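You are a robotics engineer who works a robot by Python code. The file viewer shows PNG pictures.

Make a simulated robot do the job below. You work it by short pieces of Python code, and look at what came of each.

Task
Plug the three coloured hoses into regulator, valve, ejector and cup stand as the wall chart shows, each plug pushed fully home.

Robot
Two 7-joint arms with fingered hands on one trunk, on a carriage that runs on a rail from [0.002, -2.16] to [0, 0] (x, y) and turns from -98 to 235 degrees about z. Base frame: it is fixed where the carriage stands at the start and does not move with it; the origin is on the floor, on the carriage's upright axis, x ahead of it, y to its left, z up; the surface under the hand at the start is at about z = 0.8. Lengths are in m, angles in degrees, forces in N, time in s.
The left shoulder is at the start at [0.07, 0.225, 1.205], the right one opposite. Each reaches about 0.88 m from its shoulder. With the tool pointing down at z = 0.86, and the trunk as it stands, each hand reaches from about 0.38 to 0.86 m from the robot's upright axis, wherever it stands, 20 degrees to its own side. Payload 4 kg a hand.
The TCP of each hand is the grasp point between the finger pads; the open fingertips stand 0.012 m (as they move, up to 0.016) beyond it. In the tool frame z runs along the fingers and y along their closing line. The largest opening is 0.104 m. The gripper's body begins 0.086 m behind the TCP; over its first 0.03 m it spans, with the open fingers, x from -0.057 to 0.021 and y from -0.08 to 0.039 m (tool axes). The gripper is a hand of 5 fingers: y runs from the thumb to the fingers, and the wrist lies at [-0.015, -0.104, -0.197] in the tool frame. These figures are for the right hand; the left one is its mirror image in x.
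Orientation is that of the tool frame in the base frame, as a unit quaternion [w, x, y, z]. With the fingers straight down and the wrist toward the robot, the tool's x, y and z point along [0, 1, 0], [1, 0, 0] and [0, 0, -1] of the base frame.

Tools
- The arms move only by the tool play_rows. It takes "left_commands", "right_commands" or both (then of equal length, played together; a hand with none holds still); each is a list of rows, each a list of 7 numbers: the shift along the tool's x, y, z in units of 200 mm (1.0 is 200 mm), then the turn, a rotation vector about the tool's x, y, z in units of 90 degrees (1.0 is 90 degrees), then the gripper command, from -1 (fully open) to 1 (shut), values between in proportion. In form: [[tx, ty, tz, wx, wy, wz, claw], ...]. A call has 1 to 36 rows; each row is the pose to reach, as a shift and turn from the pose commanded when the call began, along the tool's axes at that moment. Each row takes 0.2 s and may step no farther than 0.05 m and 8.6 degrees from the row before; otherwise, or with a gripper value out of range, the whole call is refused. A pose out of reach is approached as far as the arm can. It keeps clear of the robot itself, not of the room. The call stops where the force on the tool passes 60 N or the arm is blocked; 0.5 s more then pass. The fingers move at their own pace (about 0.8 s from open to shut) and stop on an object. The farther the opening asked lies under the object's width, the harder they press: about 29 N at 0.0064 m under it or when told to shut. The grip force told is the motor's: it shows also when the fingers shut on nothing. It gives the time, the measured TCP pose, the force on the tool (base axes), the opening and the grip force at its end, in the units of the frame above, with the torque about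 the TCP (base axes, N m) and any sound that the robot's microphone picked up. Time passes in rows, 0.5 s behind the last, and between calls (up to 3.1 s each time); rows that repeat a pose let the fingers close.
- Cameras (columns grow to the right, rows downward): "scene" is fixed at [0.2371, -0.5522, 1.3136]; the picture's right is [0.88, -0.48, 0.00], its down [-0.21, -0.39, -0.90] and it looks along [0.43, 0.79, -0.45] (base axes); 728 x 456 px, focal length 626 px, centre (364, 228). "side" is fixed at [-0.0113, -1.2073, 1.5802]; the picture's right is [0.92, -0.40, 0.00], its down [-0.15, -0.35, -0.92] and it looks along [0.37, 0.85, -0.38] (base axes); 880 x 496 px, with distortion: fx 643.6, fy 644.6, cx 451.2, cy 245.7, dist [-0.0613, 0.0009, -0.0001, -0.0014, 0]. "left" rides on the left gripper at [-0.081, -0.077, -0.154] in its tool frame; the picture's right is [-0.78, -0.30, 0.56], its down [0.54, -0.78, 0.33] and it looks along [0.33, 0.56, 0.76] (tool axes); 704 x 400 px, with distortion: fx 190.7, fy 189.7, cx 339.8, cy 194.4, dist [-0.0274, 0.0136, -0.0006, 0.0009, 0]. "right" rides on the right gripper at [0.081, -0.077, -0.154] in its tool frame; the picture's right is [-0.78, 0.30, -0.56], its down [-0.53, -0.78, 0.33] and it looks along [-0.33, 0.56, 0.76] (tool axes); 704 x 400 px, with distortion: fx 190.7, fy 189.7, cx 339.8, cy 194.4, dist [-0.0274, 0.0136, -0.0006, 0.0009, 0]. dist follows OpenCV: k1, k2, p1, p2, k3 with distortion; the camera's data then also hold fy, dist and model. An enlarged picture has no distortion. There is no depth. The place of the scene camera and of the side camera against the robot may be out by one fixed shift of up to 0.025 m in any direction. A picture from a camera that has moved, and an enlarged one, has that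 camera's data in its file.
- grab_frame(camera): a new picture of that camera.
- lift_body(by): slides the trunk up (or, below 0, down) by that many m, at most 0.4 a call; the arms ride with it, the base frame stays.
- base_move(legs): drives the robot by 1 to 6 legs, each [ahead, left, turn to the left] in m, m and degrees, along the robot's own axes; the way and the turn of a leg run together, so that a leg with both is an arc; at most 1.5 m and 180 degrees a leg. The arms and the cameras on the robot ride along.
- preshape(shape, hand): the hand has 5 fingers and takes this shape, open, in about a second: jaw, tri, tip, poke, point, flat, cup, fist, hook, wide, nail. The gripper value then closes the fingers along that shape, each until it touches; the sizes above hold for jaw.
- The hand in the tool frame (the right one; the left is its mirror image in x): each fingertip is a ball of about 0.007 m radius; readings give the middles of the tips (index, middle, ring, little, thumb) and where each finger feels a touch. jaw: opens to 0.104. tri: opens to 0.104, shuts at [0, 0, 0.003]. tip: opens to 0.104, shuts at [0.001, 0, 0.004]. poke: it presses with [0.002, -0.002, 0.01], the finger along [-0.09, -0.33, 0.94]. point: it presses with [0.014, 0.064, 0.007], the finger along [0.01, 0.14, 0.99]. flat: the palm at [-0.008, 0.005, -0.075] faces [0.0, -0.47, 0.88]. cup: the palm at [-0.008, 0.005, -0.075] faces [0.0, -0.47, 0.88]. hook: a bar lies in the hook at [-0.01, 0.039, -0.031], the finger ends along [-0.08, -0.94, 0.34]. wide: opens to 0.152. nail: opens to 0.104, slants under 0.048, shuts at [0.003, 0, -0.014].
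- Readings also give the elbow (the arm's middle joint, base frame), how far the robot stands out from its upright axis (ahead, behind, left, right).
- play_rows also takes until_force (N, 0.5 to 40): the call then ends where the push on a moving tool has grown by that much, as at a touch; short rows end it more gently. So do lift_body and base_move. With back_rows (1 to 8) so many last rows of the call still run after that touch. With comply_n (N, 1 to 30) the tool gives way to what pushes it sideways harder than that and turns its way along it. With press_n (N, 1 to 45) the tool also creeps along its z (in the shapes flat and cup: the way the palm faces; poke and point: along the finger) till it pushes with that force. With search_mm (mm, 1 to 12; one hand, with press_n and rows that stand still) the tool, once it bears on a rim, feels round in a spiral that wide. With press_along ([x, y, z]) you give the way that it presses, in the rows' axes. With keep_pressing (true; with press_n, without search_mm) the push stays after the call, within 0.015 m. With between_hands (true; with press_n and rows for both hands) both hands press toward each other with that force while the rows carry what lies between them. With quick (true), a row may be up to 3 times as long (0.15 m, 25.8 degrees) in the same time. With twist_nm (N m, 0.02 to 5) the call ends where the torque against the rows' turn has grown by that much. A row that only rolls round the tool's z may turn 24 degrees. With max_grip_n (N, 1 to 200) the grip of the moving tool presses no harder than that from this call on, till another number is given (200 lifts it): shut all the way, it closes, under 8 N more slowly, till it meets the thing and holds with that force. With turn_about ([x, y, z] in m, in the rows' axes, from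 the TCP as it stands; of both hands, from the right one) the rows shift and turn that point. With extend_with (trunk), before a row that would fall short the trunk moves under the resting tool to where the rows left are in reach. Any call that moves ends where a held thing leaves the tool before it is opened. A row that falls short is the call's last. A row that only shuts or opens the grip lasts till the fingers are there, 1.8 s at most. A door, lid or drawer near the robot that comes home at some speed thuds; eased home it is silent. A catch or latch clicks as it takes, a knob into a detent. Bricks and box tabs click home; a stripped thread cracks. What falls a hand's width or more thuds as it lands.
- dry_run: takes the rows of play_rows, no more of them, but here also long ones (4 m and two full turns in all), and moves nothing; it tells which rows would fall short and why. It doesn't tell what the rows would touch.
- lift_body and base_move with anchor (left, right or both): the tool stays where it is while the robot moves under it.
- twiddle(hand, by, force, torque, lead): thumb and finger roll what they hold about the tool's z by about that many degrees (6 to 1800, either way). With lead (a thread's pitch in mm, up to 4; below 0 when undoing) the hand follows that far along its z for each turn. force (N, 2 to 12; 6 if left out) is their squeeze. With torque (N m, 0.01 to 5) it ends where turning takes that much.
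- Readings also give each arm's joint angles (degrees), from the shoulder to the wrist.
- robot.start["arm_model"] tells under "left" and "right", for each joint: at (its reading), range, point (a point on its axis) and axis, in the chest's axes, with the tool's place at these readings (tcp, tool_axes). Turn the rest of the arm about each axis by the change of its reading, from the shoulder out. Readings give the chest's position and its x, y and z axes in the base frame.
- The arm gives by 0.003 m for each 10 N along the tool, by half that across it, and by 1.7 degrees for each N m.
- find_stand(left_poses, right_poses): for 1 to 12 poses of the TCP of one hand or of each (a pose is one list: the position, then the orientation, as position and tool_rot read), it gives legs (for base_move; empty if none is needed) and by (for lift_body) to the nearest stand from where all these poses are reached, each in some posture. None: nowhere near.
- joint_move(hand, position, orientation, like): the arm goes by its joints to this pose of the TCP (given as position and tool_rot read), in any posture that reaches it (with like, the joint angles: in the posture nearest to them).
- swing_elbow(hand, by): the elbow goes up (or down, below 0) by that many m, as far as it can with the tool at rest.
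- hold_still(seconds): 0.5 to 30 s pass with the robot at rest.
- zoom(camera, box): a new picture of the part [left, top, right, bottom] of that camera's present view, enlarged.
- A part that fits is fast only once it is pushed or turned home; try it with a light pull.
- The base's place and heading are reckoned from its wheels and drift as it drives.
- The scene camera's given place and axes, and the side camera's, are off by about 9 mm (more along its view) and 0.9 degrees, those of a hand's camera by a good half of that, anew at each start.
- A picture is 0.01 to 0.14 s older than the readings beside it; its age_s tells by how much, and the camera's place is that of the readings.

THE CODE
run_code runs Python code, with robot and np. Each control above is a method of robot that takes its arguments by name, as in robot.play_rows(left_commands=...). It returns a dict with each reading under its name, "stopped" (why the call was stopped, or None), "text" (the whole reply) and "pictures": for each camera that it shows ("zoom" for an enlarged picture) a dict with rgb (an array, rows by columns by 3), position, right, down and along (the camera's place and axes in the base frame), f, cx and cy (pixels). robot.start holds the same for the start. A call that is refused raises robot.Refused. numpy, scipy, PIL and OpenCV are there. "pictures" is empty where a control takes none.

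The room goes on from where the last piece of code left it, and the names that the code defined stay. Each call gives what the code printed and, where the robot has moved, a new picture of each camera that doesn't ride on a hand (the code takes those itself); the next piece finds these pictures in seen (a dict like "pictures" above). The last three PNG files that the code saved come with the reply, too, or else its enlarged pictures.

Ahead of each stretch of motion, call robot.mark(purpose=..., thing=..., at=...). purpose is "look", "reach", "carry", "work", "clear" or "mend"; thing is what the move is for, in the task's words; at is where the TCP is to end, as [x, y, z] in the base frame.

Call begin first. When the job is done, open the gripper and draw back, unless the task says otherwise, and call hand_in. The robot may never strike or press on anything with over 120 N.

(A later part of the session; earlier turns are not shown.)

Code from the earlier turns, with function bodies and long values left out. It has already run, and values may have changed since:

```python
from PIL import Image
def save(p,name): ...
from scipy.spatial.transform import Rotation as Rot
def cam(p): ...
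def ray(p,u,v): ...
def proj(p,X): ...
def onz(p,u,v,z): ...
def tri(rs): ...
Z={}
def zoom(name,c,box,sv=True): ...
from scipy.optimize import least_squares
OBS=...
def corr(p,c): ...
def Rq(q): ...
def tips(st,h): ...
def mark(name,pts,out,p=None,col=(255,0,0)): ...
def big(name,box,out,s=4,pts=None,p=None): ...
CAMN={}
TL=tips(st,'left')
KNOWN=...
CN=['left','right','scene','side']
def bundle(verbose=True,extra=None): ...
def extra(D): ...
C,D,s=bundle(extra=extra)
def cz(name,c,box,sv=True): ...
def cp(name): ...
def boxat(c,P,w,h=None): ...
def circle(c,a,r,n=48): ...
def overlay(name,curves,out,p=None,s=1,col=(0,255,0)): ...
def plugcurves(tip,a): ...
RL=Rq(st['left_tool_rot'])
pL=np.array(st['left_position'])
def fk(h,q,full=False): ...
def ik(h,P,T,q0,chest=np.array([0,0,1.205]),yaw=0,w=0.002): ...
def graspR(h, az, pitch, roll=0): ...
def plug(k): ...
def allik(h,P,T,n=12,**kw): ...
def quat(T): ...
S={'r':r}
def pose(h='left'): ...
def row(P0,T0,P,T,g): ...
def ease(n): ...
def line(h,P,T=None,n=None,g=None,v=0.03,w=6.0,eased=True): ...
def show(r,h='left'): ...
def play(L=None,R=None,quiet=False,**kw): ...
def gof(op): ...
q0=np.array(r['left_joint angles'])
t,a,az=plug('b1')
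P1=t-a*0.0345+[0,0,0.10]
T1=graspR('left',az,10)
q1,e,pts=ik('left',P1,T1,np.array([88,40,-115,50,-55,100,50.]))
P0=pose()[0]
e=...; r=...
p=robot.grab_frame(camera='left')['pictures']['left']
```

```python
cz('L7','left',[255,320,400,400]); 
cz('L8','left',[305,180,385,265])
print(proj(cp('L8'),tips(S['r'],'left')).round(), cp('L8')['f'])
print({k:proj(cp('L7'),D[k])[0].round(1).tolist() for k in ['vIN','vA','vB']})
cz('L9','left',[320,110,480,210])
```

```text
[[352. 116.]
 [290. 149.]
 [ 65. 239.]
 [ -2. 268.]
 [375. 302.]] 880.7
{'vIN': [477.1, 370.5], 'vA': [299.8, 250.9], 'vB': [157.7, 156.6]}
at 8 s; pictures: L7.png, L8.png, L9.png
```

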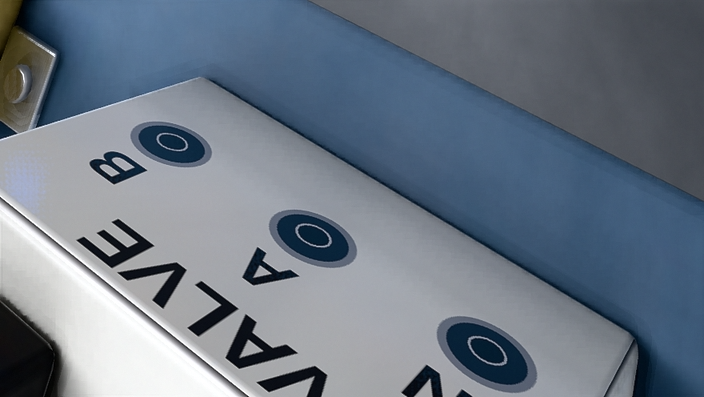

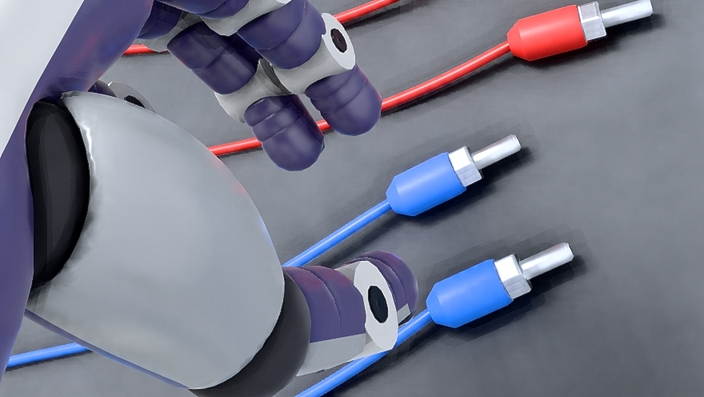

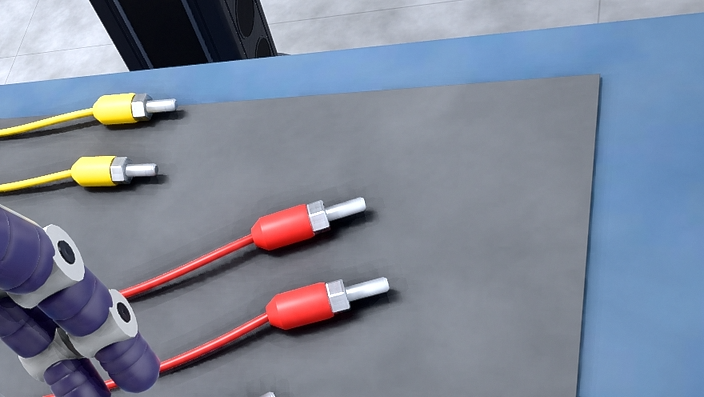

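```python
P,T=pose()
print(T.T@(Z['L8']['position']-P), T.T@Z['L8']['along'],T.T@Z['L8']['right'])
print(RL.T@(Z['L1']['position']-pL), RL.T@Z['L1']['along'],RL.T@Z['L1']['right'])
OBS['vIN']['L7']=(487,351); OBS['vA']['L7']=(313,236); OBS['vB']['L7']=(172,142)
OBS['b1t']['L8']=(571,251); OBS['b1r']['L8']=(431,315); OBS['b2t']['L8']=(519,142); OBS['b2r']['L8']=(391,205)
OBS['r1t']['L9']=(388,284); OBS['r1r']['L9']=(269,318); OBS['r2t']['L9']=(366,204); OBS['r2r']['L9']=(254,238)
OBS['y1t']['L9']=(157,169); OBS['y1r']['L9']=(73,174); OBS['y2t']['L9']=(176,105); OBS['y2r']['L9']=(94,112)
OBS['b1t']['L5']=(240,129); OBS['b2t']['L5']=(325,161); OBS['r1t']['L5']=(318,298); OBS['r2t']['L5']=(405,363)
OBS['matNL']=dict(L9=(599,75),D3=(108,156))
OBS['matFL']['L4']=(330,302); OBS['matFL']['L5']=(4,14)
TL2=tips(S['r'],'left')
POSEOF={n:0 for n in Z if CAMN[n]=='left'}; POSEOF.update(L4=1,L5=1,L6=2,L7=2,L8=2,L9=2)
POSES={0:pL,1:np.array([0.4477,0.4392,1.0893]),2:P}
# G2/F3 were retaken; keep only original tips
OWN=[('G4',TL[0],(484,166),5),('G4',TL[1],(412,222),5),('G4',TL[2],(324,259),5),('G6',TL[4],(346,262),7),('L8',TL2[0],(353,107),3),('L8',TL2[1],(295,141),3),('L8',TL2[4],(386,285),4)]
KN=[k for k in KNOWN if k[0] not in('G4','G6')]
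def perr(p,e,o):
    Rr=Rot.from_rotvec(e[:3]).as_matrix(); q=dict(p)
    q['position']=o+Rr@(p['position']-o)+e[3:]
    for k in('right','down','along'): q[k]=Rr@p[k]
    return q
def bundle2():
    names=list(OBS); ps=sorted(POSES)
    X0=np.array([tri([ray(cp(n),*uv) for n,uv in OBS[k].items()])[0] for k in names])
    n0=24+6*len(ps)
    def res(x):
        Cc={c:x[6*i:6*i+6] for i,c in enumerate(CN)}; E={k:x[24+6*i:30+6*i] for i,k in enumerate(ps)}
        X=x[n0:].reshape(-1,3); r=[]; c1={}; c2={}
        def g0(n):
            if n not in c1: c1[n]=corr(Z[n],Cc[CAMN[n]])
            return c1[n]
        def g(n):
            if n not in c2: c2[n]=perr(g0(n),E[POSEOF[n]],POSES[POSEOF[n]]) if n in POSEOF else g0(n)
            return c2[n]
        for k,Pp in zip(names,X):
            for n,uv in OBS[k].items():
                s=1.0 if not (k[0] in 'bry' and k[1] in '12') else 2.0
                r+=list((proj(g(n),Pp)[0]-np.array(uv))/s)
        for n,Pp,uv,s in KN+OWN: r+=list((proj(g0(n),Pp)[0]-uv)/s)
        for c in CN:
            h=c in('left','right')
            r+=list(Cc[c][:3]/np.radians(0.35 if h else 0.6))+list(Cc[c][3:]/(0.0035 if h else 0.012))
        for k in ps: r+=list(E[k][:3]/np.radians(0.15))+list(E[k][3:]/0.0007)
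        r+=extra(dict(zip(names,X)))
        return np.array(r)
    s=least_squares(res,np.r_[np.concatenate([C[c] for c in CN]),np.zeros(6*len(ps)),X0.ravel()],loss='soft_l1',x_scale=0.01,max_nfev=15)
    Cc={c:s.x[6*i:6*i+6] for i,c in enumerate(CN)}; Dd=dict(zip(names,s.x[n0:].reshape(-1,3))); E={k:s.x[24+6*i:30+6*i] for i,k in enumerate(ps)}
    print('rms',np.sqrt(np.mean(s.fun**2)))
    for c in CN: print(c,np.degrees(Cc[c][:3]),Cc[c][3:])
    for k in E: print('pose',k,np.degrees(E[k][:3]),E[k][3:])
    for k in Dd: print(k,Dd[k])
    for n,Pp,uv,s_ in OWN: print(n,proj(corr(Z[n],Cc['left']),Pp)[0]-uv)
    return Cc,Dd,E
C,D,E=bundle2()
```

```text
[-0.0808 -0.077  -0.1542] [0.3323 0.5567 0.7614] [-0.7782 -0.2942  0.5548]
[-0.0799 -0.0784 -0.1534] [0.3358 0.5574 0.7593] [-0.7744 -0.2956  0.5594]
rms 0.532294423239655
left [-0.6227 -0.3469 -0.2776] [-0.0017  0.0033 -0.0085]
right [ 0.3802 -0.0461 -0.0086] [-0.0046 -0.0022 -0.0044]
scene [ 0.5227 -0.3404  0.6276] [-0.0019  0.0002 -0.0189]
side [0.0839 0.3454 0.4051] [-0.0076 -0.0039 -0.0074]
pose 0 [-0.1065  0.0001  0.0247] [ 0.0001 -0.0001  0.0001]
pose 1 [ 0.0349 -0.0361  0.027 ] [-0.      0.0004  0.0002]
pose 2 [-0.0354 -0.0634  0.0481] [-0.0001 -0.0001  0.0002]
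OUT [0.7052 0.5001 0.8413]
vIN [0.7043 0.3637 0.8419]
vA [0.7042 0.3195 0.8417]
vB [0.7039 0.2756 0.8419]
VAC [0.7036 0.1528 0.8418]
VENT [0.7035 0.1048 0.8419]
AIR [0.7033 0.0567 0.8419]
cIN [ 0.7031 -0.0698  0.842 ]
matFL [0.6746 0.4397 0.8008]
b1t [0.5327 0.3634 0.8095]
b1r [0.5611 0.3239 0.8096]
b2t [0.4998 0.3402 0.8092]
b2r [0.5286 0.3007 0.8098]
r1t [0.4471 0.3751 0.8094]
r1r [0.4658 0.3295 0.8094]
r2t [0.41   0.3606 0.8094]
r2r [0.4283 0.3149 0.81  ]
y1t [0.3902 0.2572 0.8096]
y1r [0.3901 0.2077 0.8099]
y2t [0.3501 0.2572 0.8095]
y2r [0.3501 0.2081 0.8102]
boltV [0.7311 0.2401 0.8052]
chBL [0.9427 0.4187 0.8791]
chBR [0.9416 0.0193 0.8791]
vTL [0.7058 0.3858 0.8928]
eTL [0.7047 0.1761 0.8934]
matNL [0.3446 0.4405 0.8024]
G4 [ 5.7468 -1.3223]
G4 [ 6.4363 -4.0154]
G4 [-0.9814 -2.7167]
G6 [  3.1961 -23.0064]
L8 [1.1916 5.0186]
L8 [-1.8317  4.1788]
L8 [-9.3701 10.3302]
at 8 s; pictures: none, as the robot has not moved
```

```python
print(RL.T@(Z['L4']['position']-POSES[1]), RL.T@Z['L4']['along'],RL.T@Z['L4']['right'])
print(robot.start['left_tool_rot'],S['r']['left_tool_rot'],S['r']['left_position'])
for i in range(3):
    z=robot.grab_frame(camera='left'); print(z['pictures']['left']['position'],z['pictures']['left']['along'],[k for k in z if k!='pictures'])
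print(z['text'])
print(Z['G2']['position'],Z['G4']['position'],Z['L1']['position'])
```

```text
[-0.0802 -0.0772 -0.1544] [0.3349 0.5561 0.7606] [-0.7748 -0.2969  0.5581]
[0.0, 0.707, 0.707, -0.001] [-0.038, 0.886, -0.456, -0.078] [0.5527, 0.3354, 0.9111]
[0.5851 0.4236 1.0766] [-0.3416 -0.4847 -0.8052] ['stopped', 'text', 'taken']
[0.5851 0.4236 1.0766] [-0.3416 -0.4847 -0.8052] ['stopped', 'text', 'taken']
[0.5851 0.4236 1.0766] [-0.3416 -0.4847 -0.8052] ['stopped', 'text', 'taken']
taken
[0.2989 0.4196 1.2753] [0.299  0.4196 1.2753] [0.299  0.4196 1.2753]
at 8 s; pictures: none, as the robot has not moved
```

```python
al=np.array([0.3343,0.5567,0.7604]); al/=np.linalg.norm(al); ri=np.array([-0.7758,-0.2956,0.5574]); ri-=al*(ri@al); ri/=np.linalg.norm(ri)
CT=dict(position=np.array([-0.0808,-0.0772,-0.1541]),right=ri,down=np.cross(al,ri),along=al)
def toolcam(n,corrected=True):
    q={k:v for k,v in Z[n].items() if k!='rgb'}; q.update(CT); return corr(q,C['left']) if corrected else q
def cam2tool(n):
    # tool pose implied by the picture's camera pose
    p=Z[n]; M=np.stack([p['right'],p['down'],p['along']],1); U,_,Vt=np.linalg.svd(M); M=U@Vt
    T=M@np.stack([CT['right'],CT['down'],CT['along']],1).T
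    return np.array(p['position'])-T@CT['position'],T
def inb(n,x): P,T=cam2tool(n); return P+T@np.array(x)
f0=np.array(robot.start['left_fingertips']); f2=np.array(S['r']['left_fingertips'])
OWN=[('G4',inb('G4',f0[0]),(484,166),5),('G4',inb('G4',f0[1]),(412,222),5),('G4',inb('G4',f0[2]),(324,259),5),('G6',inb('G6',f0[4]),(346,262),10),('L8',inb('L8',f2[0]),(353,107),3),('L8',inb('L8',f2[1]),(295,141),3),('L8',inb('L8',f2[4]),(386,285),6)]
C,D,E=bundle2()
print(cam2tool('L8')[0],cam2tool('L4')[0],cam2tool('L1')[0])
```

```text
rms 0.4641842908369129
left [-0.5916 -0.3439 -0.3328] [-0.0016  0.0042 -0.0083]
right [ 0.4149 -0.034  -0.0134] [-0.0047 -0.0021 -0.0044]
scene [ 0.505  -0.3335  0.5975] [-0.0019  0.0002 -0.0194]
side [0.0639 0.3449 0.3829] [-0.0075 -0.0043 -0.0087]
pose 0 [-0.1024 -0.0058  0.0177] [ 0.0002 -0.0002  0.0001]
pose 1 [ 0.0314 -0.0605  0.0214] [0.0001 0.0003 0.0002]
pose 2 [-0.033  -0.0674  0.0232] [-0.0003  0.      0.0004]
OUT [0.7054 0.5005 0.8408]
vIN [0.7045 0.3639 0.8414]
vA [0.7045 0.3197 0.8412]
vB [0.7042 0.2757 0.8414]
VAC [0.7039 0.1528 0.8415]
VENT [0.7038 0.1047 0.8415]
AIR [0.7036 0.0566 0.8415]
cIN [ 0.7035 -0.0699  0.8417]
matFL [0.6748 0.44   0.8002]
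b1t [0.5328 0.3635 0.8089]
b1r [0.5613 0.324  0.809 ]
b2t [0.4999 0.3403 0.8087]
b2r [0.5287 0.3008 0.8093]
r1t [0.4471 0.3752 0.8088]
r1r [0.4658 0.3296 0.8088]
r2t [0.41   0.3607 0.8088]
r2r [0.4283 0.315  0.8095]
y1t [0.3902 0.2572 0.8091]
y1r [0.3901 0.2077 0.8094]
y2t [0.35   0.2573 0.809 ]
y2r [0.35   0.2081 0.8097]
boltV [0.7314 0.2402 0.8048]
chBL [0.9431 0.419  0.8787]
chBR [0.9422 0.0193 0.8788]
vTL [0.706  0.3861 0.8924]
eTL [0.7049 0.1762 0.8931]
matNL [0.3445 0.4407 0.8018]
G4 [3.4095 3.9219]
G4 [3.9316 0.938 ]
G4 [-3.6531  1.9613]
G6 [ -1.1292 -14.4358]
L8 [2.4035 0.6366]
L8 [-0.5704  0.0941]
L8 [-7.8035  5.6348]
[0.5523 0.3357 0.911 ] [0.4476 0.4399 1.0896] [0.3761 0.5005 1.1212]
at 8 s; pictures: none, as the robot has not moved
```

```python
t,a,az=plug('b1'); Tg=graspR('left',az,10); Pg=t-a*0.0345; Pg[2]=0.835
r=play(line('left',Pg,Tg,n=5)); print(Pg)
cz('H1','left',[305,180,385,265]); overlay('H1',plugcurves(*plug('b1')[:2])+plugcurves(*plug('b2')[:2]),'H1.png',s=2)
cz('S6','scene',boxat('scene',pose()[0]-[0,0,0.01],100)); mark('S6',tips(S['r'],'left')[[0,1,4]],'S6.png',cp('S6'))
print(cam2tool('H1')[0])
```

```text
stopped: None | t 9.4
   position [0.5541, 0.335, 0.836]
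   tool_rot [-0.042, 0.886, -0.456, -0.077]
   force [-0.3, -0.7, -0.8]
   wrist_torque [0.01, -0.01, 0.0]
   opening 0.0272
   gripper_force 0.1
   fingertips [[-0.009, 0.0197, 0.0038], [0.0093, 0.0213, 0.004], [0.0252, -0.0071, -0.0556], [0.0358, -0.0085, -0.0617], [0.0007, -0.0222, 0.0032]]
   joint angles [79.6, 29.4, -109.8, 38.4, -57.3, 101.0, 44.7]
   elbow [0.3699, 0.3737, 1.1473]
   left joints allow a turn about the tool's z of [230.0, -100.0]
   chest [0.0011, -0.0001, 1.2078]
[0.553  0.3355 0.835 ]
[0.5536 0.3356 0.8348]
at 9 s; pictures: scene, side, H1.png, S6.png
```

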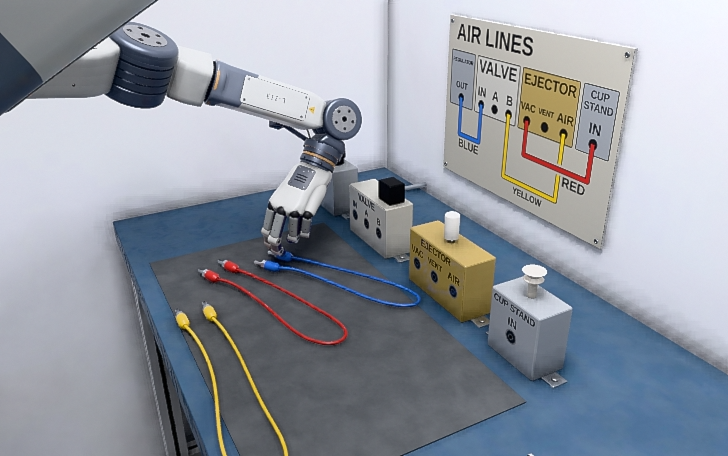

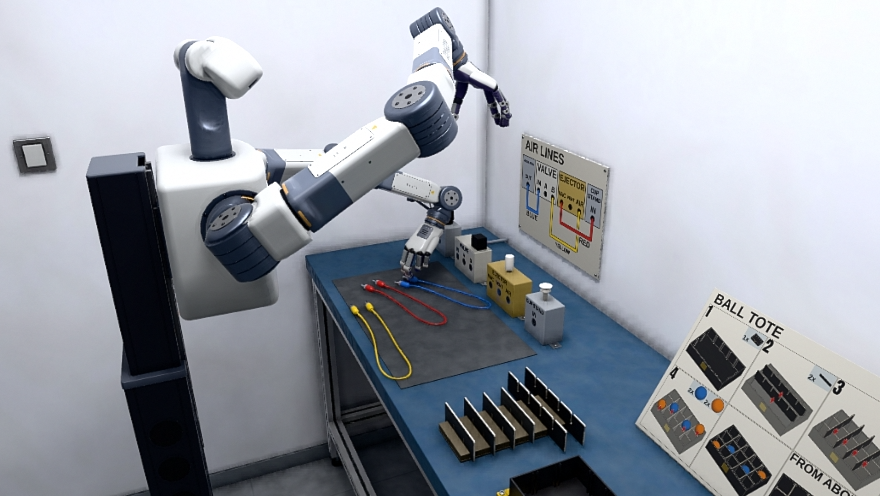

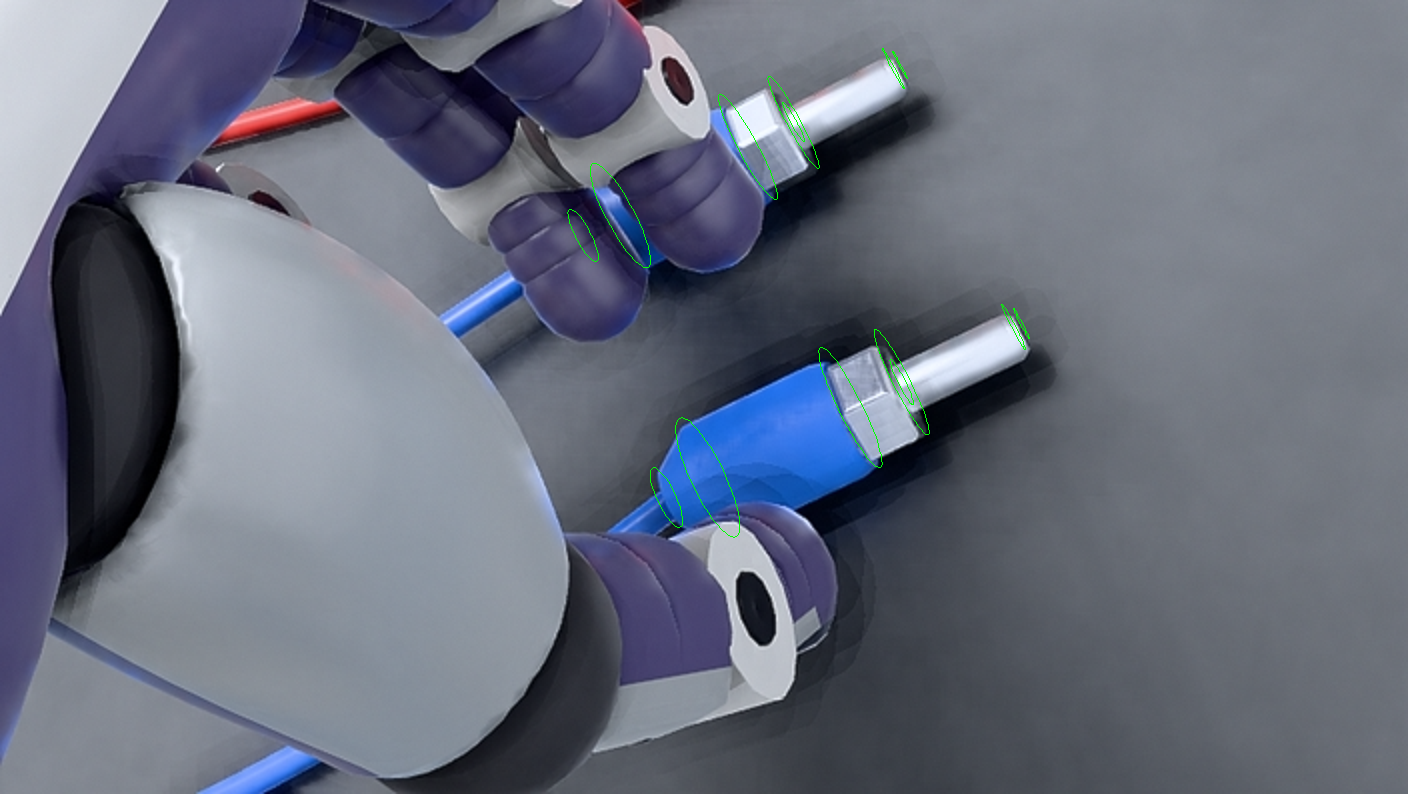

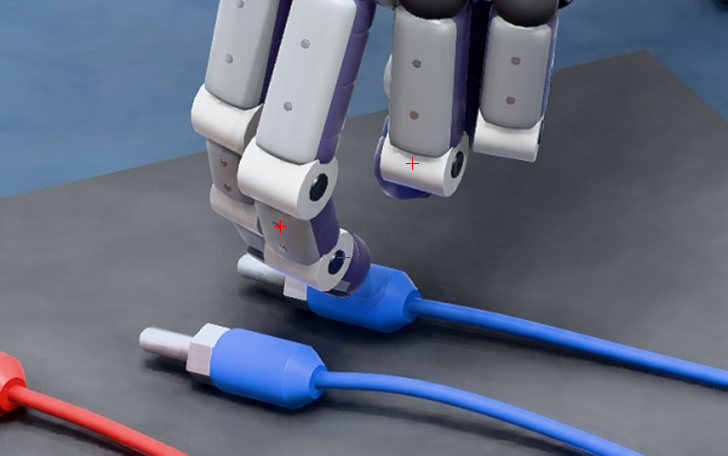

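```python
def onplane(p,uv,P,n):
    o,d=ray(p,*uv); return o+d*((P-o)@n)/(d@n)
P,T=cam2tool('H1')
for nm,c,uv,x in [('midDIP',cp('S6'),(338,264),0.0165),('midPIP',cp('S6'),(318,187),0.0150),('idxDIP',cp('H1'),(338,39.5),-0.0165),('thIP',cp('H1'),(378,304),-0.009)]:
    X=onplane(c,uv,P+T[:,0]*x,T[:,0]); print(nm,T.T@(X-P))
print('b2 in tool',T.T@(D['b2t']-P),T.T@(D['b2r']-P))
cz('D6','side',boxat('side',pose()[0],110))
```

```text
midDIP [ 0.0165  0.0351 -0.0056]
midPIP [ 0.015   0.0444 -0.0304]
idxDIP [-0.0165  0.0294 -0.0091]
thIP [-0.009  -0.0326 -0.0183]
b2 in tool [-0.03    0.0411  0.0317] [0.0181 0.0405 0.0225]
at 9 s; pictures: D6.png
```

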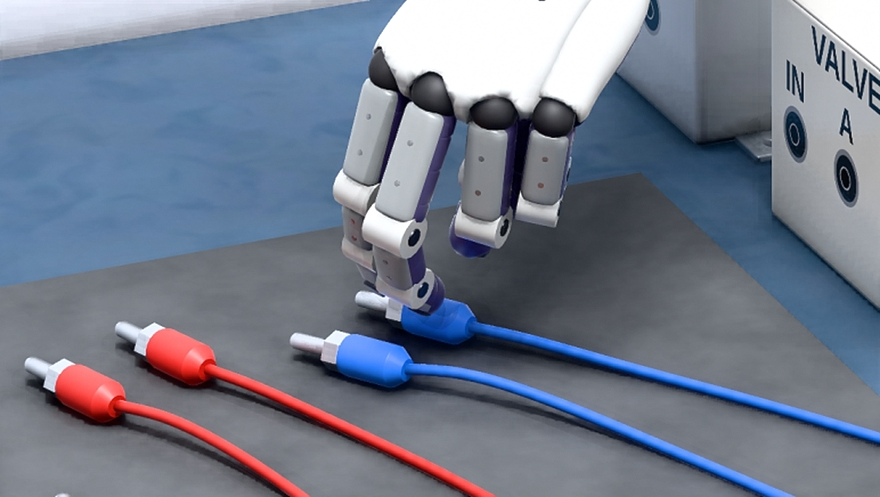

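```python
Tg=graspR('left',az,10,8); P0,T0=pose()
Pg=P0.copy(); Pg[2]=0.819
rows=line('left',Pg,Tg,n=5,g=gof(0.022),eased=False)
for z in np.arange(0.818,0.8105,-0.001):
    Pg[2]=z; rows.append(row(P0,T0,Pg,Tg,gof(0.022)))
d=robot.dry_run(left_commands=rows); print(d['text'])
if 'every row' in d['text']:
    r=play(rows,until_force=2.0)
    cz('H1','left',[305,180,385,265]); overlay('H1',plugcurves(*plug('b1')[:2])+plugcurves(*plug('b2')[:2]),'H1.png',s=2)
    cz('S6','scene',boxat('scene',pose()[0],100)); print(cam2tool('H1')[0])
```

```text
left hand would fall short: row 5, 6, 7, 8, 9, 10, 11, 12, 13 (row 5: joint 4, 6 at its end (1 is at the shoulder); short by 0.005 m and 2.0 degrees; the last pose is in reach with the trunk moved by -0.05 m; with extend_with the robot looks for a place from which the rows are in reach)
left fingertips at the last pose, as now bent (base frame): [[0.531, 0.331, 0.81], [0.541, 0.315, 0.807], [0.585, 0.315, 0.858], [0.593, 0.307, 0.863], [0.57, 0.348, 0.804]]
at 9 s; pictures: scene, side
```

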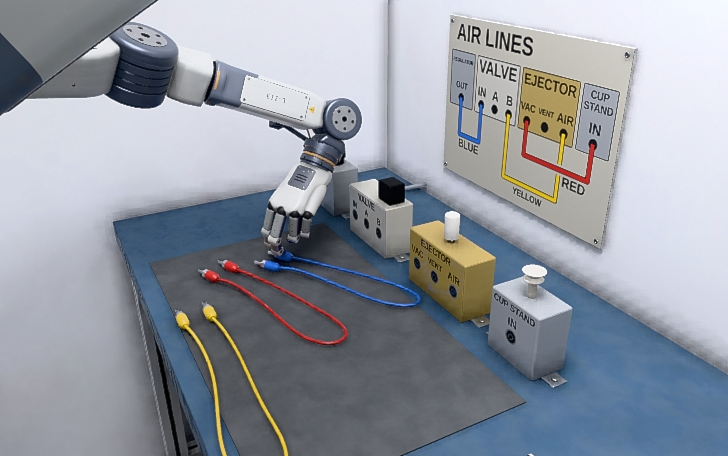

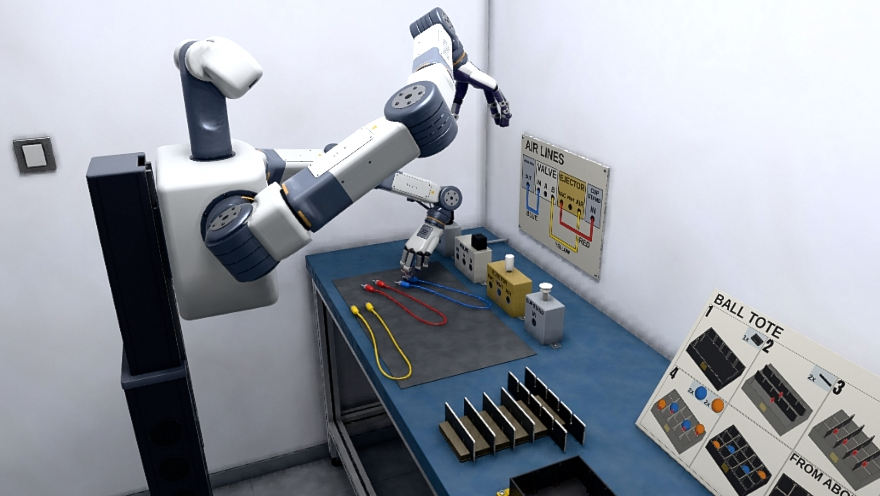

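```python
qn=np.array(S['r']['left_joint angles'])
for roll in (3,4,5,6,8):
    Tg=graspR('left',az,10,roll); Pg=P0.copy(); Pg[2]=0.812
    d=robot.dry_run(left_commands=line('left',Pg,Tg,n=6)); print(roll,d['text'].split('\n')[0][:200])
    for ch in (1.2078,1.158):
        q,e,pts=ik('left',Pg,Tg,qn,chest=np.array([0.001,0,ch])); print('   ',ch,q.round(),round(e,2))
```

```text
3 every row is in reach
    1.2078 [  75.   23. -109.   23.  -56.  105.   37.] 0.0
    1.158 [  81.   29. -109.   36.  -56.  106.   44.] 0.0
4 every row is in reach
    1.2078 [  74.   21. -109.   19.  -56.  107.   35.] 0.0
    1.158 [  80.   28. -109.   33.  -55.  108.   43.] 0.0
5 every row is in reach
    1.2078 [  72.   17. -109.    9.  -57.  111.   30.] 0.02
    1.158 [  80.   27. -109.   31.  -55.  109.   41.] 0.0
6 every row is in reach
    1.2078 [  72.   16. -109.    7.  -57.  112.   29.] 0.29
    1.158 [  79.   26. -109.   28.  -55.  111.   40.] 0.0
8 left hand would fall short: row 5, 6 (row 5: the arm is stretched; short by 0.005 m and 1.0 degrees; the last pose is in reach with the trunk moved by -0.05 m; with extend_with the robot looks for a p
    1.2078 [  72.   16. -112.    7.  -54.  113.   29.] 0.85
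    1.158 [  79.   21. -119.   20.  -46.  113.   35.] 0.01
at 9 s; pictures: scene, side
```

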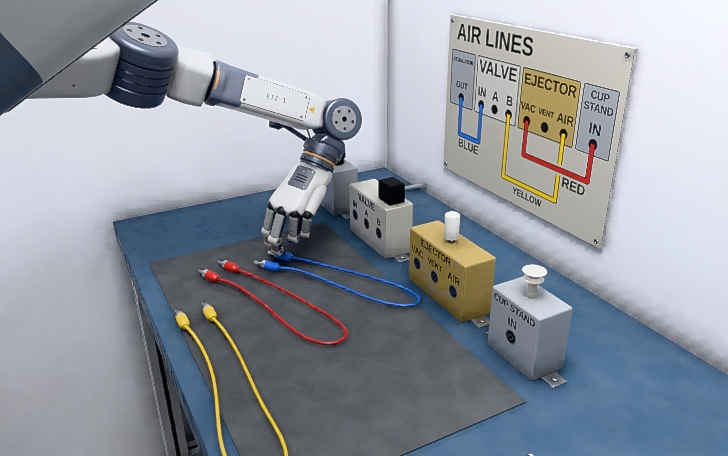

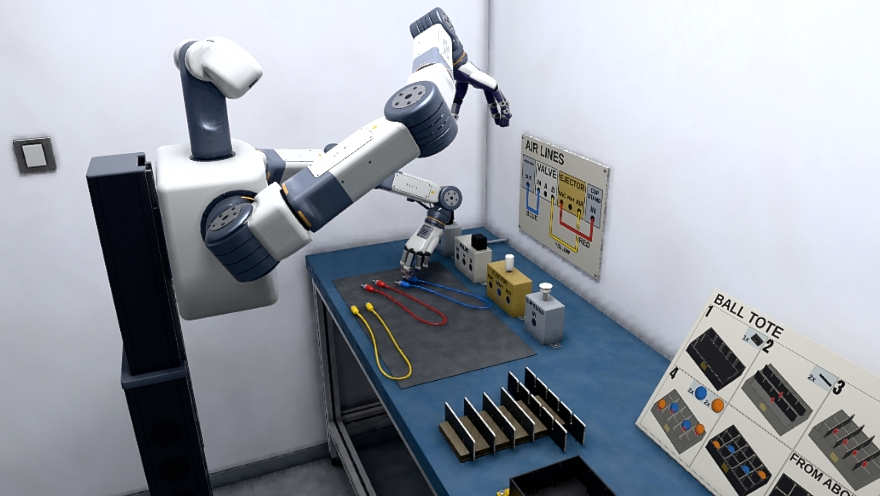

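```python
Tg=graspR('left',az,10,5); P0,T0=pose()
left_=np.array([-a[1],a[0],0])
Pg=P0-left_*0.0005; Pg[2]=0.819
rows=line('left',Pg,Tg,n=5,g=gof(0.022),eased=False)
for z in np.arange(0.818,0.8115,-0.001):
    Pg[2]=z; rows.append(row(P0,T0,Pg,Tg,gof(0.022)))
r=play(rows,until_force=2.0)
cz('H1','left',[305,180,385,265]); overlay('H1',plugcurves(*plug('b1')[:2])+plugcurves(*plug('b2')[:2]),'H1.png',s=2)
cz('S6','scene',boxat('scene',pose()[0],100)); print(cam2tool('H1')[0])
```

```text
stopped: stopped in row 9 (left hand): the force on the tool changed by as much as was asked; the commanded pose now lies on the row's line, as far along as the tool got | t 11.7
   position [0.5531, 0.3362, 0.8159]
   tool_rot [-0.001, 0.885, -0.455, -0.096]
   force [-0.1, -0.3, 0.5]
   wrist_torque [0.0, 0.02, 0.01]
   opening 0.0217
   gripper_force 0.0
   fingertips [[-0.0089, 0.0177, 0.0042], [0.0078, 0.0186, 0.0043], [0.0252, -0.0071, -0.0556], [0.0358, -0.0085, -0.0617], [-0.0005, -0.0187, 0.0027]]
   joint angles [73.9, 19.7, -109.9, 16.0, -55.5, 109.2, 33.8]
   elbow [0.382, 0.3215, 1.1083]
   left_touch [None, None, None, None, [0.0055, -0.0206, 0.0123]]
   left joints allow a turn about the tool's z of [0.0, -110.0]
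   stopped in row 9 (left hand) the force on the tool changed by as much as was asked; the commanded pose now lies on the row's line, as far along as the tool got
   chest [-0.0004, 0.0001, 1.205]
[0.5531 0.3361 0.8163]
at 12 s; pictures: scene, side, H1.png, S6.png
```

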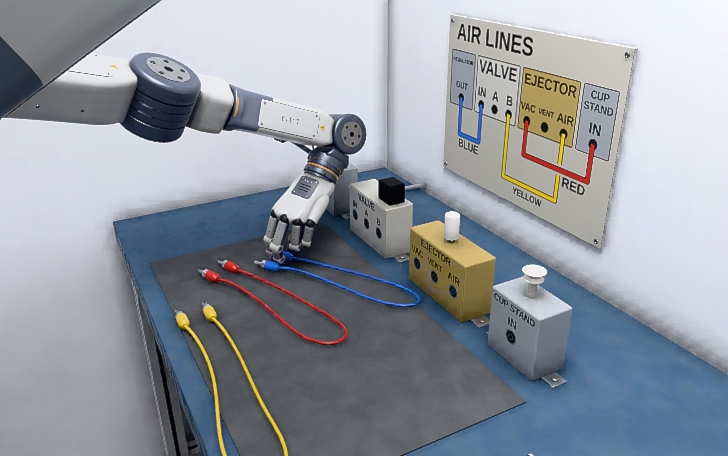

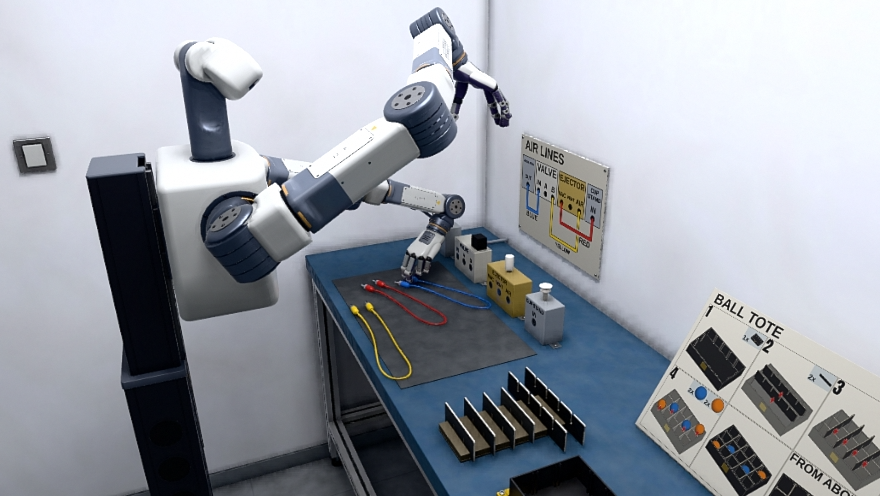

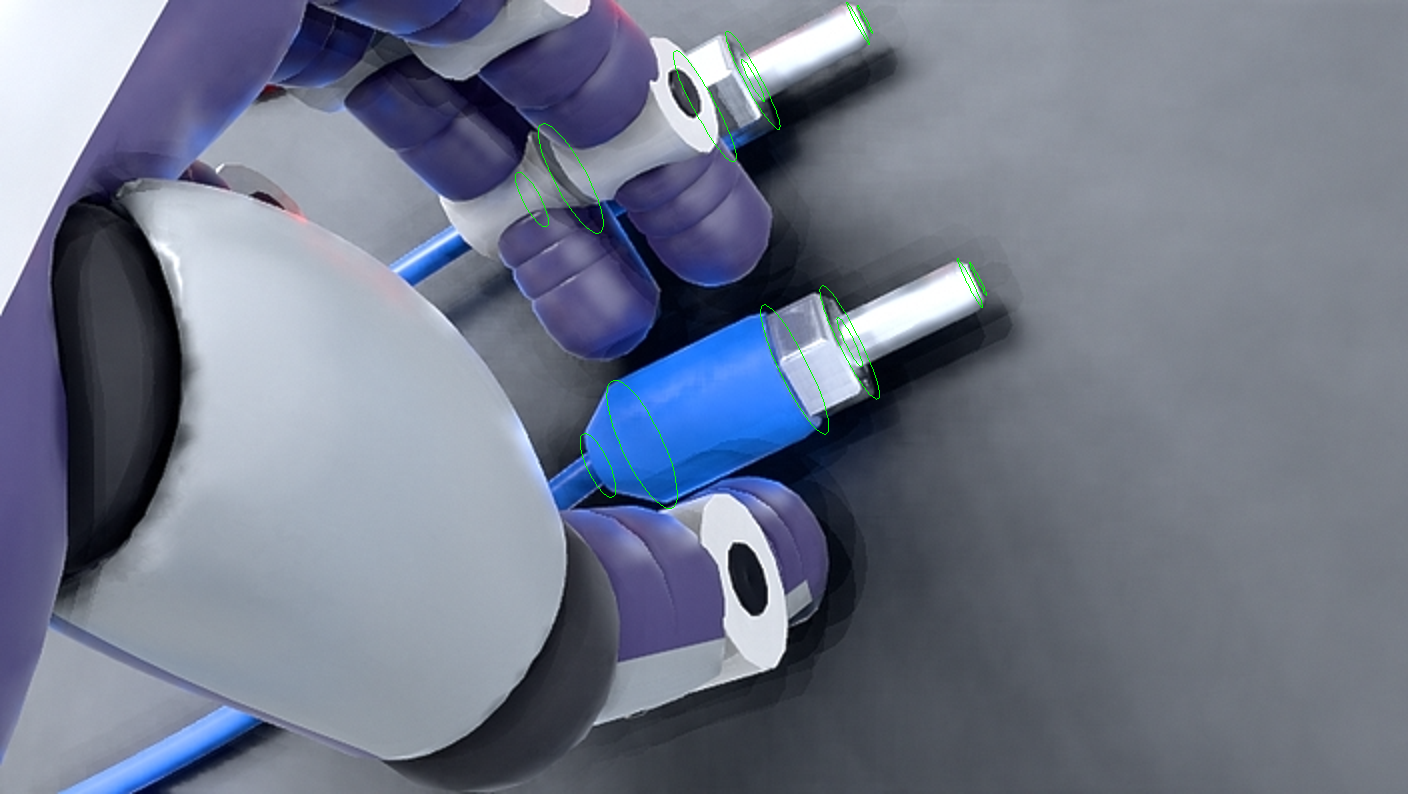

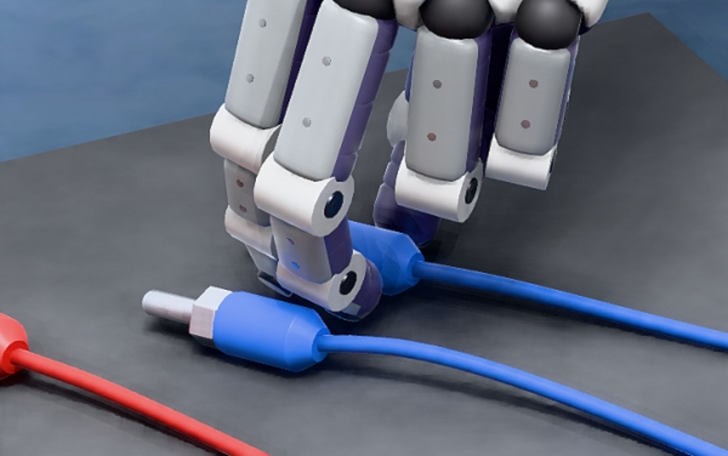

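```python
r=play([[0,0,0,0,0,0,1.0]]*2)
cz('H1','left',[305,180,385,265]); overlay('H1',plugcurves(*plug('b1')[:2]),'H1.png',s=2)
cz('S6','scene',boxat('scene',pose()[0],100)); print(cam2tool('H1')[0])
```

```text
stopped: None | t 13.1
   position [0.5542, 0.3357, 0.8172]
   tool_rot [-0.001, 0.885, -0.455, -0.096]
   force [0.5, -0.2, 2.0]
   wrist_torque [0.01, -0.02, -0.03]
   opening 0.0068
   gripper_force 29.6
   fingertips [[-0.0071, 0.0102, 0.0033], [0.0062, 0.0099, 0.0043], [0.0253, -0.007, -0.0603], [0.0357, -0.0068, -0.0666], [-0.0009, -0.0109, 0.002]]
   joint angles [74.0, 19.7, -109.9, 16.0, -55.5, 109.3, 33.8]
   elbow [0.382, 0.3215, 1.1083]
   left_mean force [0.1, 0.03, 0.56]
   left_touch [[-0.0076, 0.007, 0.0049], [0.0061, 0.0067, 0.0052], None, None, [-0.0011, -0.0061, 0.0039]]
   right_mean force [-0.19, -0.07, 0.09]
   left joints allow a turn about the tool's z of [0.0, -110.0]
   chest [-0.0006, -0.0001, 1.205]
[0.5527 0.3363 0.8159]
at 13 s; pictures: scene, side, H1.png, S6.png
```

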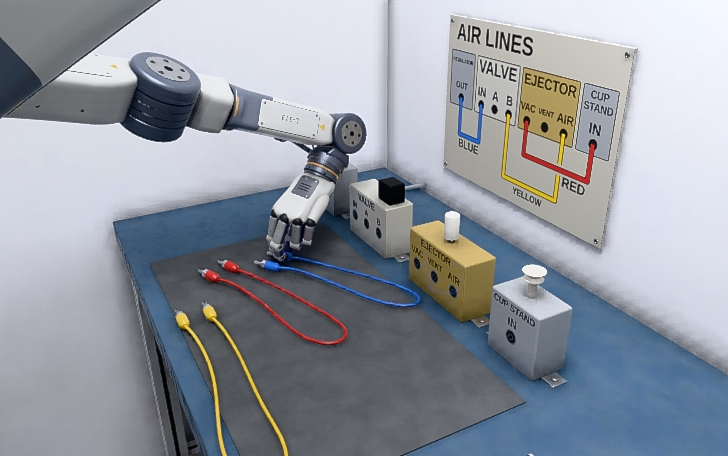

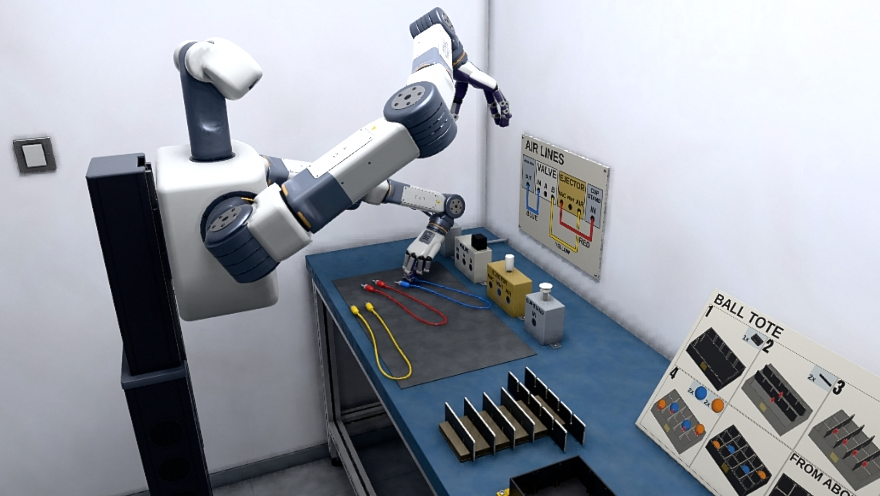

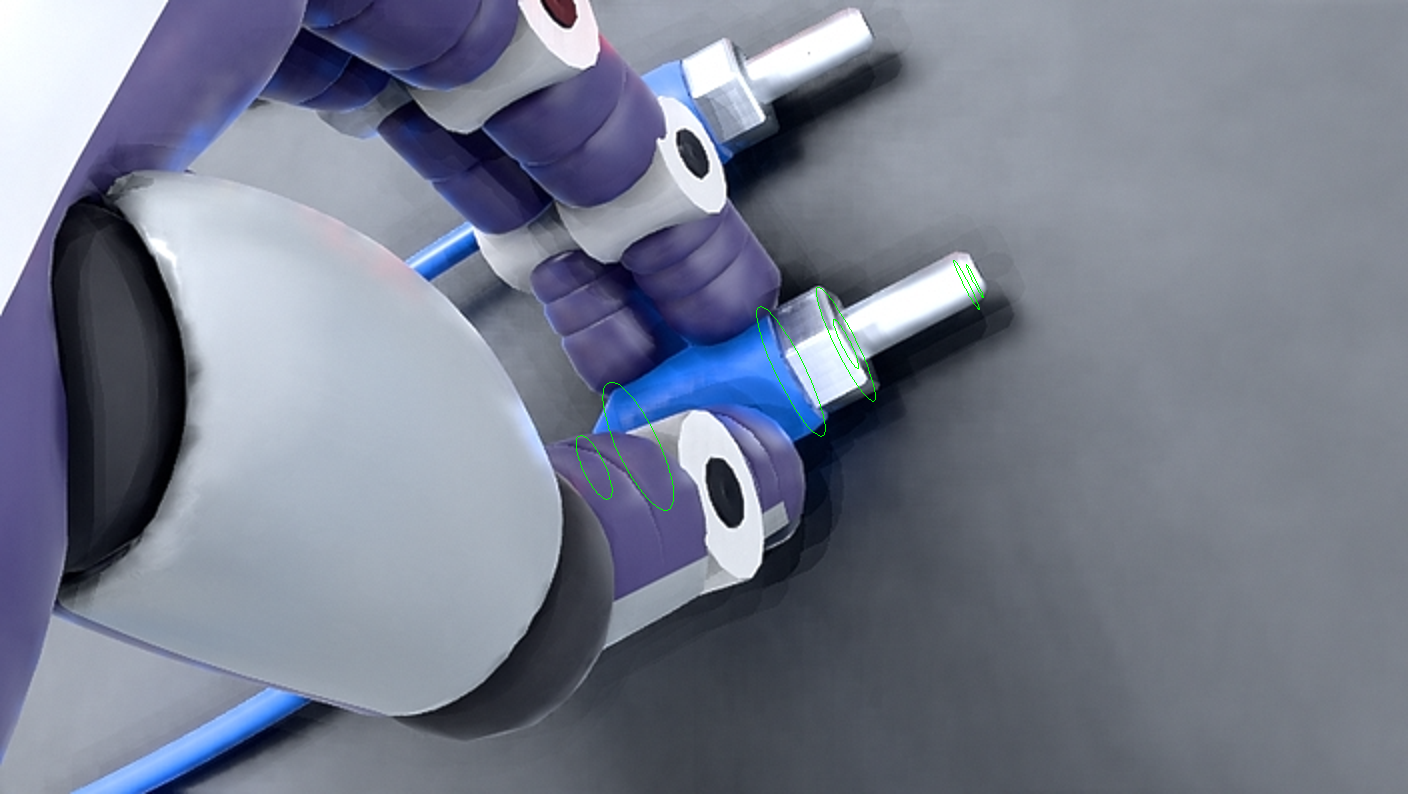

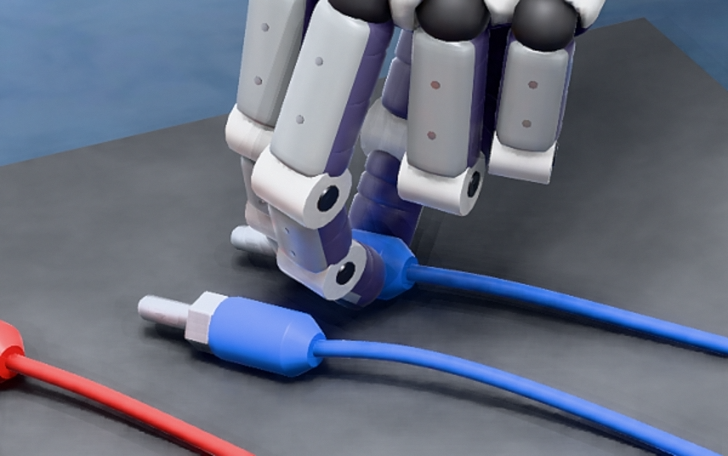

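```python
from scipy.interpolate import PchipInterpolator
def path(keys,g,h='left',n=None,vmax=0.035,wmax=7.5):
    # keys: (t, P, az, pitch, roll); first key is taken as the present pose
    P0,T0=pose(h); ts=np.array([k[0] for k in keys],float); ts=ts/ts[-1]
    V=np.array([np.r_[k[1],k[2:5]] for k in keys],float); V[0,:3]=P0
    f=PchipInterpolator(ts,V)
    dR=Rot.from_matrix(T0@graspR(h,*V[0,3:]).T).as_rotvec()
    for m in ([n] if n else range(2,37)):
        ss=ease(m); ps=[P0]+[f(s)[:3] for s in ss]; Ts=[T0]+[Rot.from_rotvec(dR*(1-s)).as_matrix()@graspR(h,*f(s)[3:]) for s in ss]
        dv=max(np.linalg.norm(ps[i+1]-ps[i]) for i in range(m)); dw=max(np.degrees(Rot.from_matrix(Ts[i].T@Ts[i+1]).magnitude()) for i in range(m))
        if dv<=vmax and dw<=wmax: break
    gs=[g(s) if callable(g) else g for s in ss]
    return [row(P0,T0,p,t,gg) for p,t,gg in zip(ps[1:],Ts[1:],gs)]
P0,T0=pose()
Ppre=D['vIN']+[-0.015-0.0340,0,0.007]
keys=[(0,P0,az,10,5),(0.17,P0+[0,0,0.035],az-6,10,2),(0.55,np.array([0.595,0.365,0.875]),58,10,0),(0.85,np.array([0.64,0.366,0.856]),10,10,0),(1,Ppre,0,10,0)]
rows=path(keys,1.0); print(len(rows)); d=robot.dry_run(left_commands=rows); print(d['text'])
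if 'every row' in d['text']:
    robot.mark(purpose='carry',thing='blue hose plug to valve IN',at=[float(v) for v in Ppre])
    r=play(rows); print(Ppre)
    cz('H1','left',[315,175,395,260]); cz('S6','scene',boxat('scene',pose()[0]+[0.025,0,-0.005],90)); print(cam2tool('H1')[0])
```

```text
36
every row is in reach
left fingertips at the last pose, as now bent (base frame): [[0.662, 0.373, 0.845], [0.65, 0.374, 0.842], [0.62, 0.356, 0.902], [0.608, 0.356, 0.906], [0.656, 0.352, 0.845]]
stopped: stopped in row 5 (left hand): the held thing left the tool; the commanded pose is now the measured one | t 14.4
   position [0.5531, 0.3332, 0.8279]
   tool_rot [-0.007, 0.884, -0.459, -0.092]
   force [0.8, 0.3, 8.8]
   wrist_torque [-0.03, -0.03, 0.02]
   opening 0.0
   gripper_force 23.8
   fingertips [[-0.0098, 0.0079, 0.0048], [0.0091, 0.0001, 0.002], [0.025, -0.0073, -0.0559], [0.0354, -0.0092, -0.0619], [-0.0022, -0.0015, 0.0018]]
   joint angles [76.1, 23.0, -109.7, 23.4, -55.6, 107.5, 37.0]
   elbow [0.3804, 0.3383, 1.1221]
   left_touch [None, [0.0072, -0.0023, 0.0059], None, None, [0.001, -0.0006, 0.0056]]
   left joints allow a turn about the tool's z of [230.0, -110.0]
   stopped in row 5 (left hand) the held thing left the tool; the commanded pose is now the measured one
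   chest [-0.0013, -0.0007, 1.2056]
[0.6555 0.3639 0.8484]
[0.555  0.3347 0.8278]
at 14 s; pictures: scene, side, H1.png, S6.png
```

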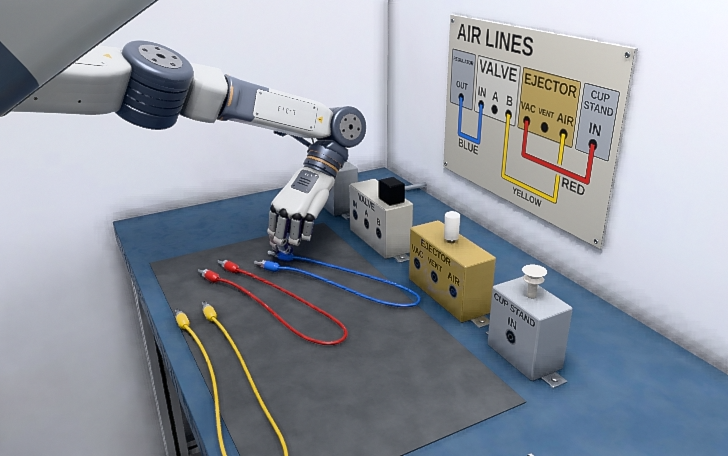

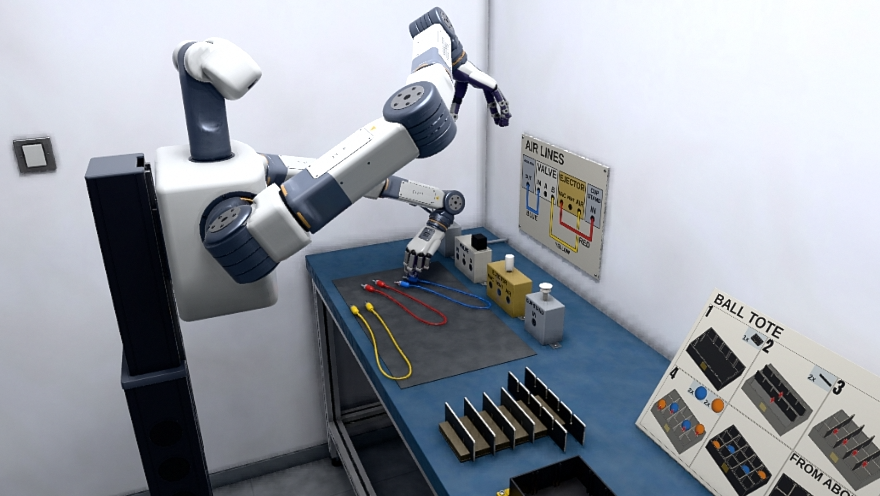

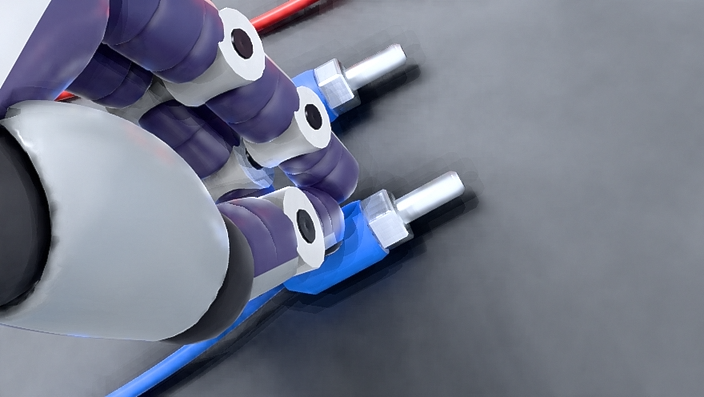

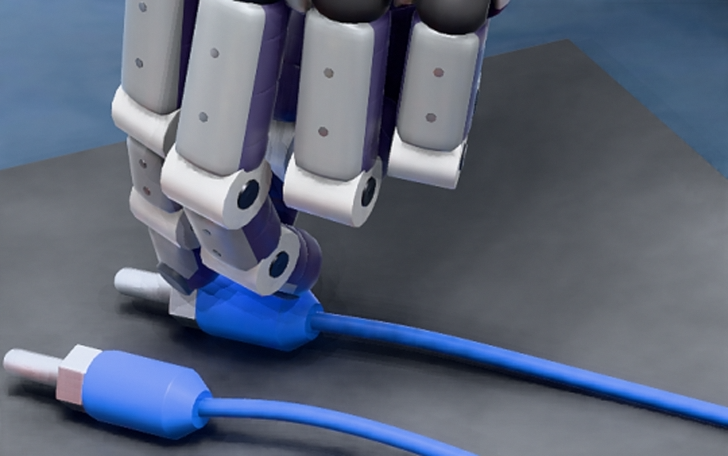

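```python
robot.mark(purpose='mend',thing='blue hose plug',at=[0.554,0.334,0.814])
P0,T0=pose()
Pg=P0+[0.001,0.0,0.005]
r=play(line('left',Pg,graspR('left',az,2,0),n=4,g=gof(0.021)))
cz('H1','left',[315,175,395,260]); overlay('H1',plugcurves(*plug('b1')[:2])+plugcurves(*plug('b2')[:2]),'H1.png',s=2)
cz('S6','scene',boxat('scene',pose()[0]+[0.0,0,-0.015],90)); overlay('S6',plugcurves(*plug('b1')[:2])+plugcurves(*plug('b2')[:2]),'S6.png'); print(cam2tool('H1')[0])
```

```text
stopped: None | t 16.1
   position [0.5551, 0.3341, 0.8285]
   tool_rot [-0.008, 0.89, -0.457, -0.016]
   force [0.3, 0.1, 0.1]
   wrist_torque [0.01, -0.02, -0.01]
   opening 0.0224
   gripper_force 0.1
   fingertips [[-0.0081, 0.0179, 0.004], [0.0089, 0.0169, 0.0037], [0.025, -0.0073, -0.0559], [0.0364, -0.0074, -0.062], [0.0006, -0.0189, 0.0028]]
   joint angles [79.0, 34.0, -107.2, 42.8, -55.2, 96.6, 40.9]
   elbow [0.3559, 0.3962, 1.1426]
   left joints allow a turn about the tool's z of [230.0, -100.0]
   chest [-0.0009, 0.0006, 1.2062]
[0.5553 0.3364 0.8276]
at 16 s; pictures: scene, side, H1.png, S6.png
```

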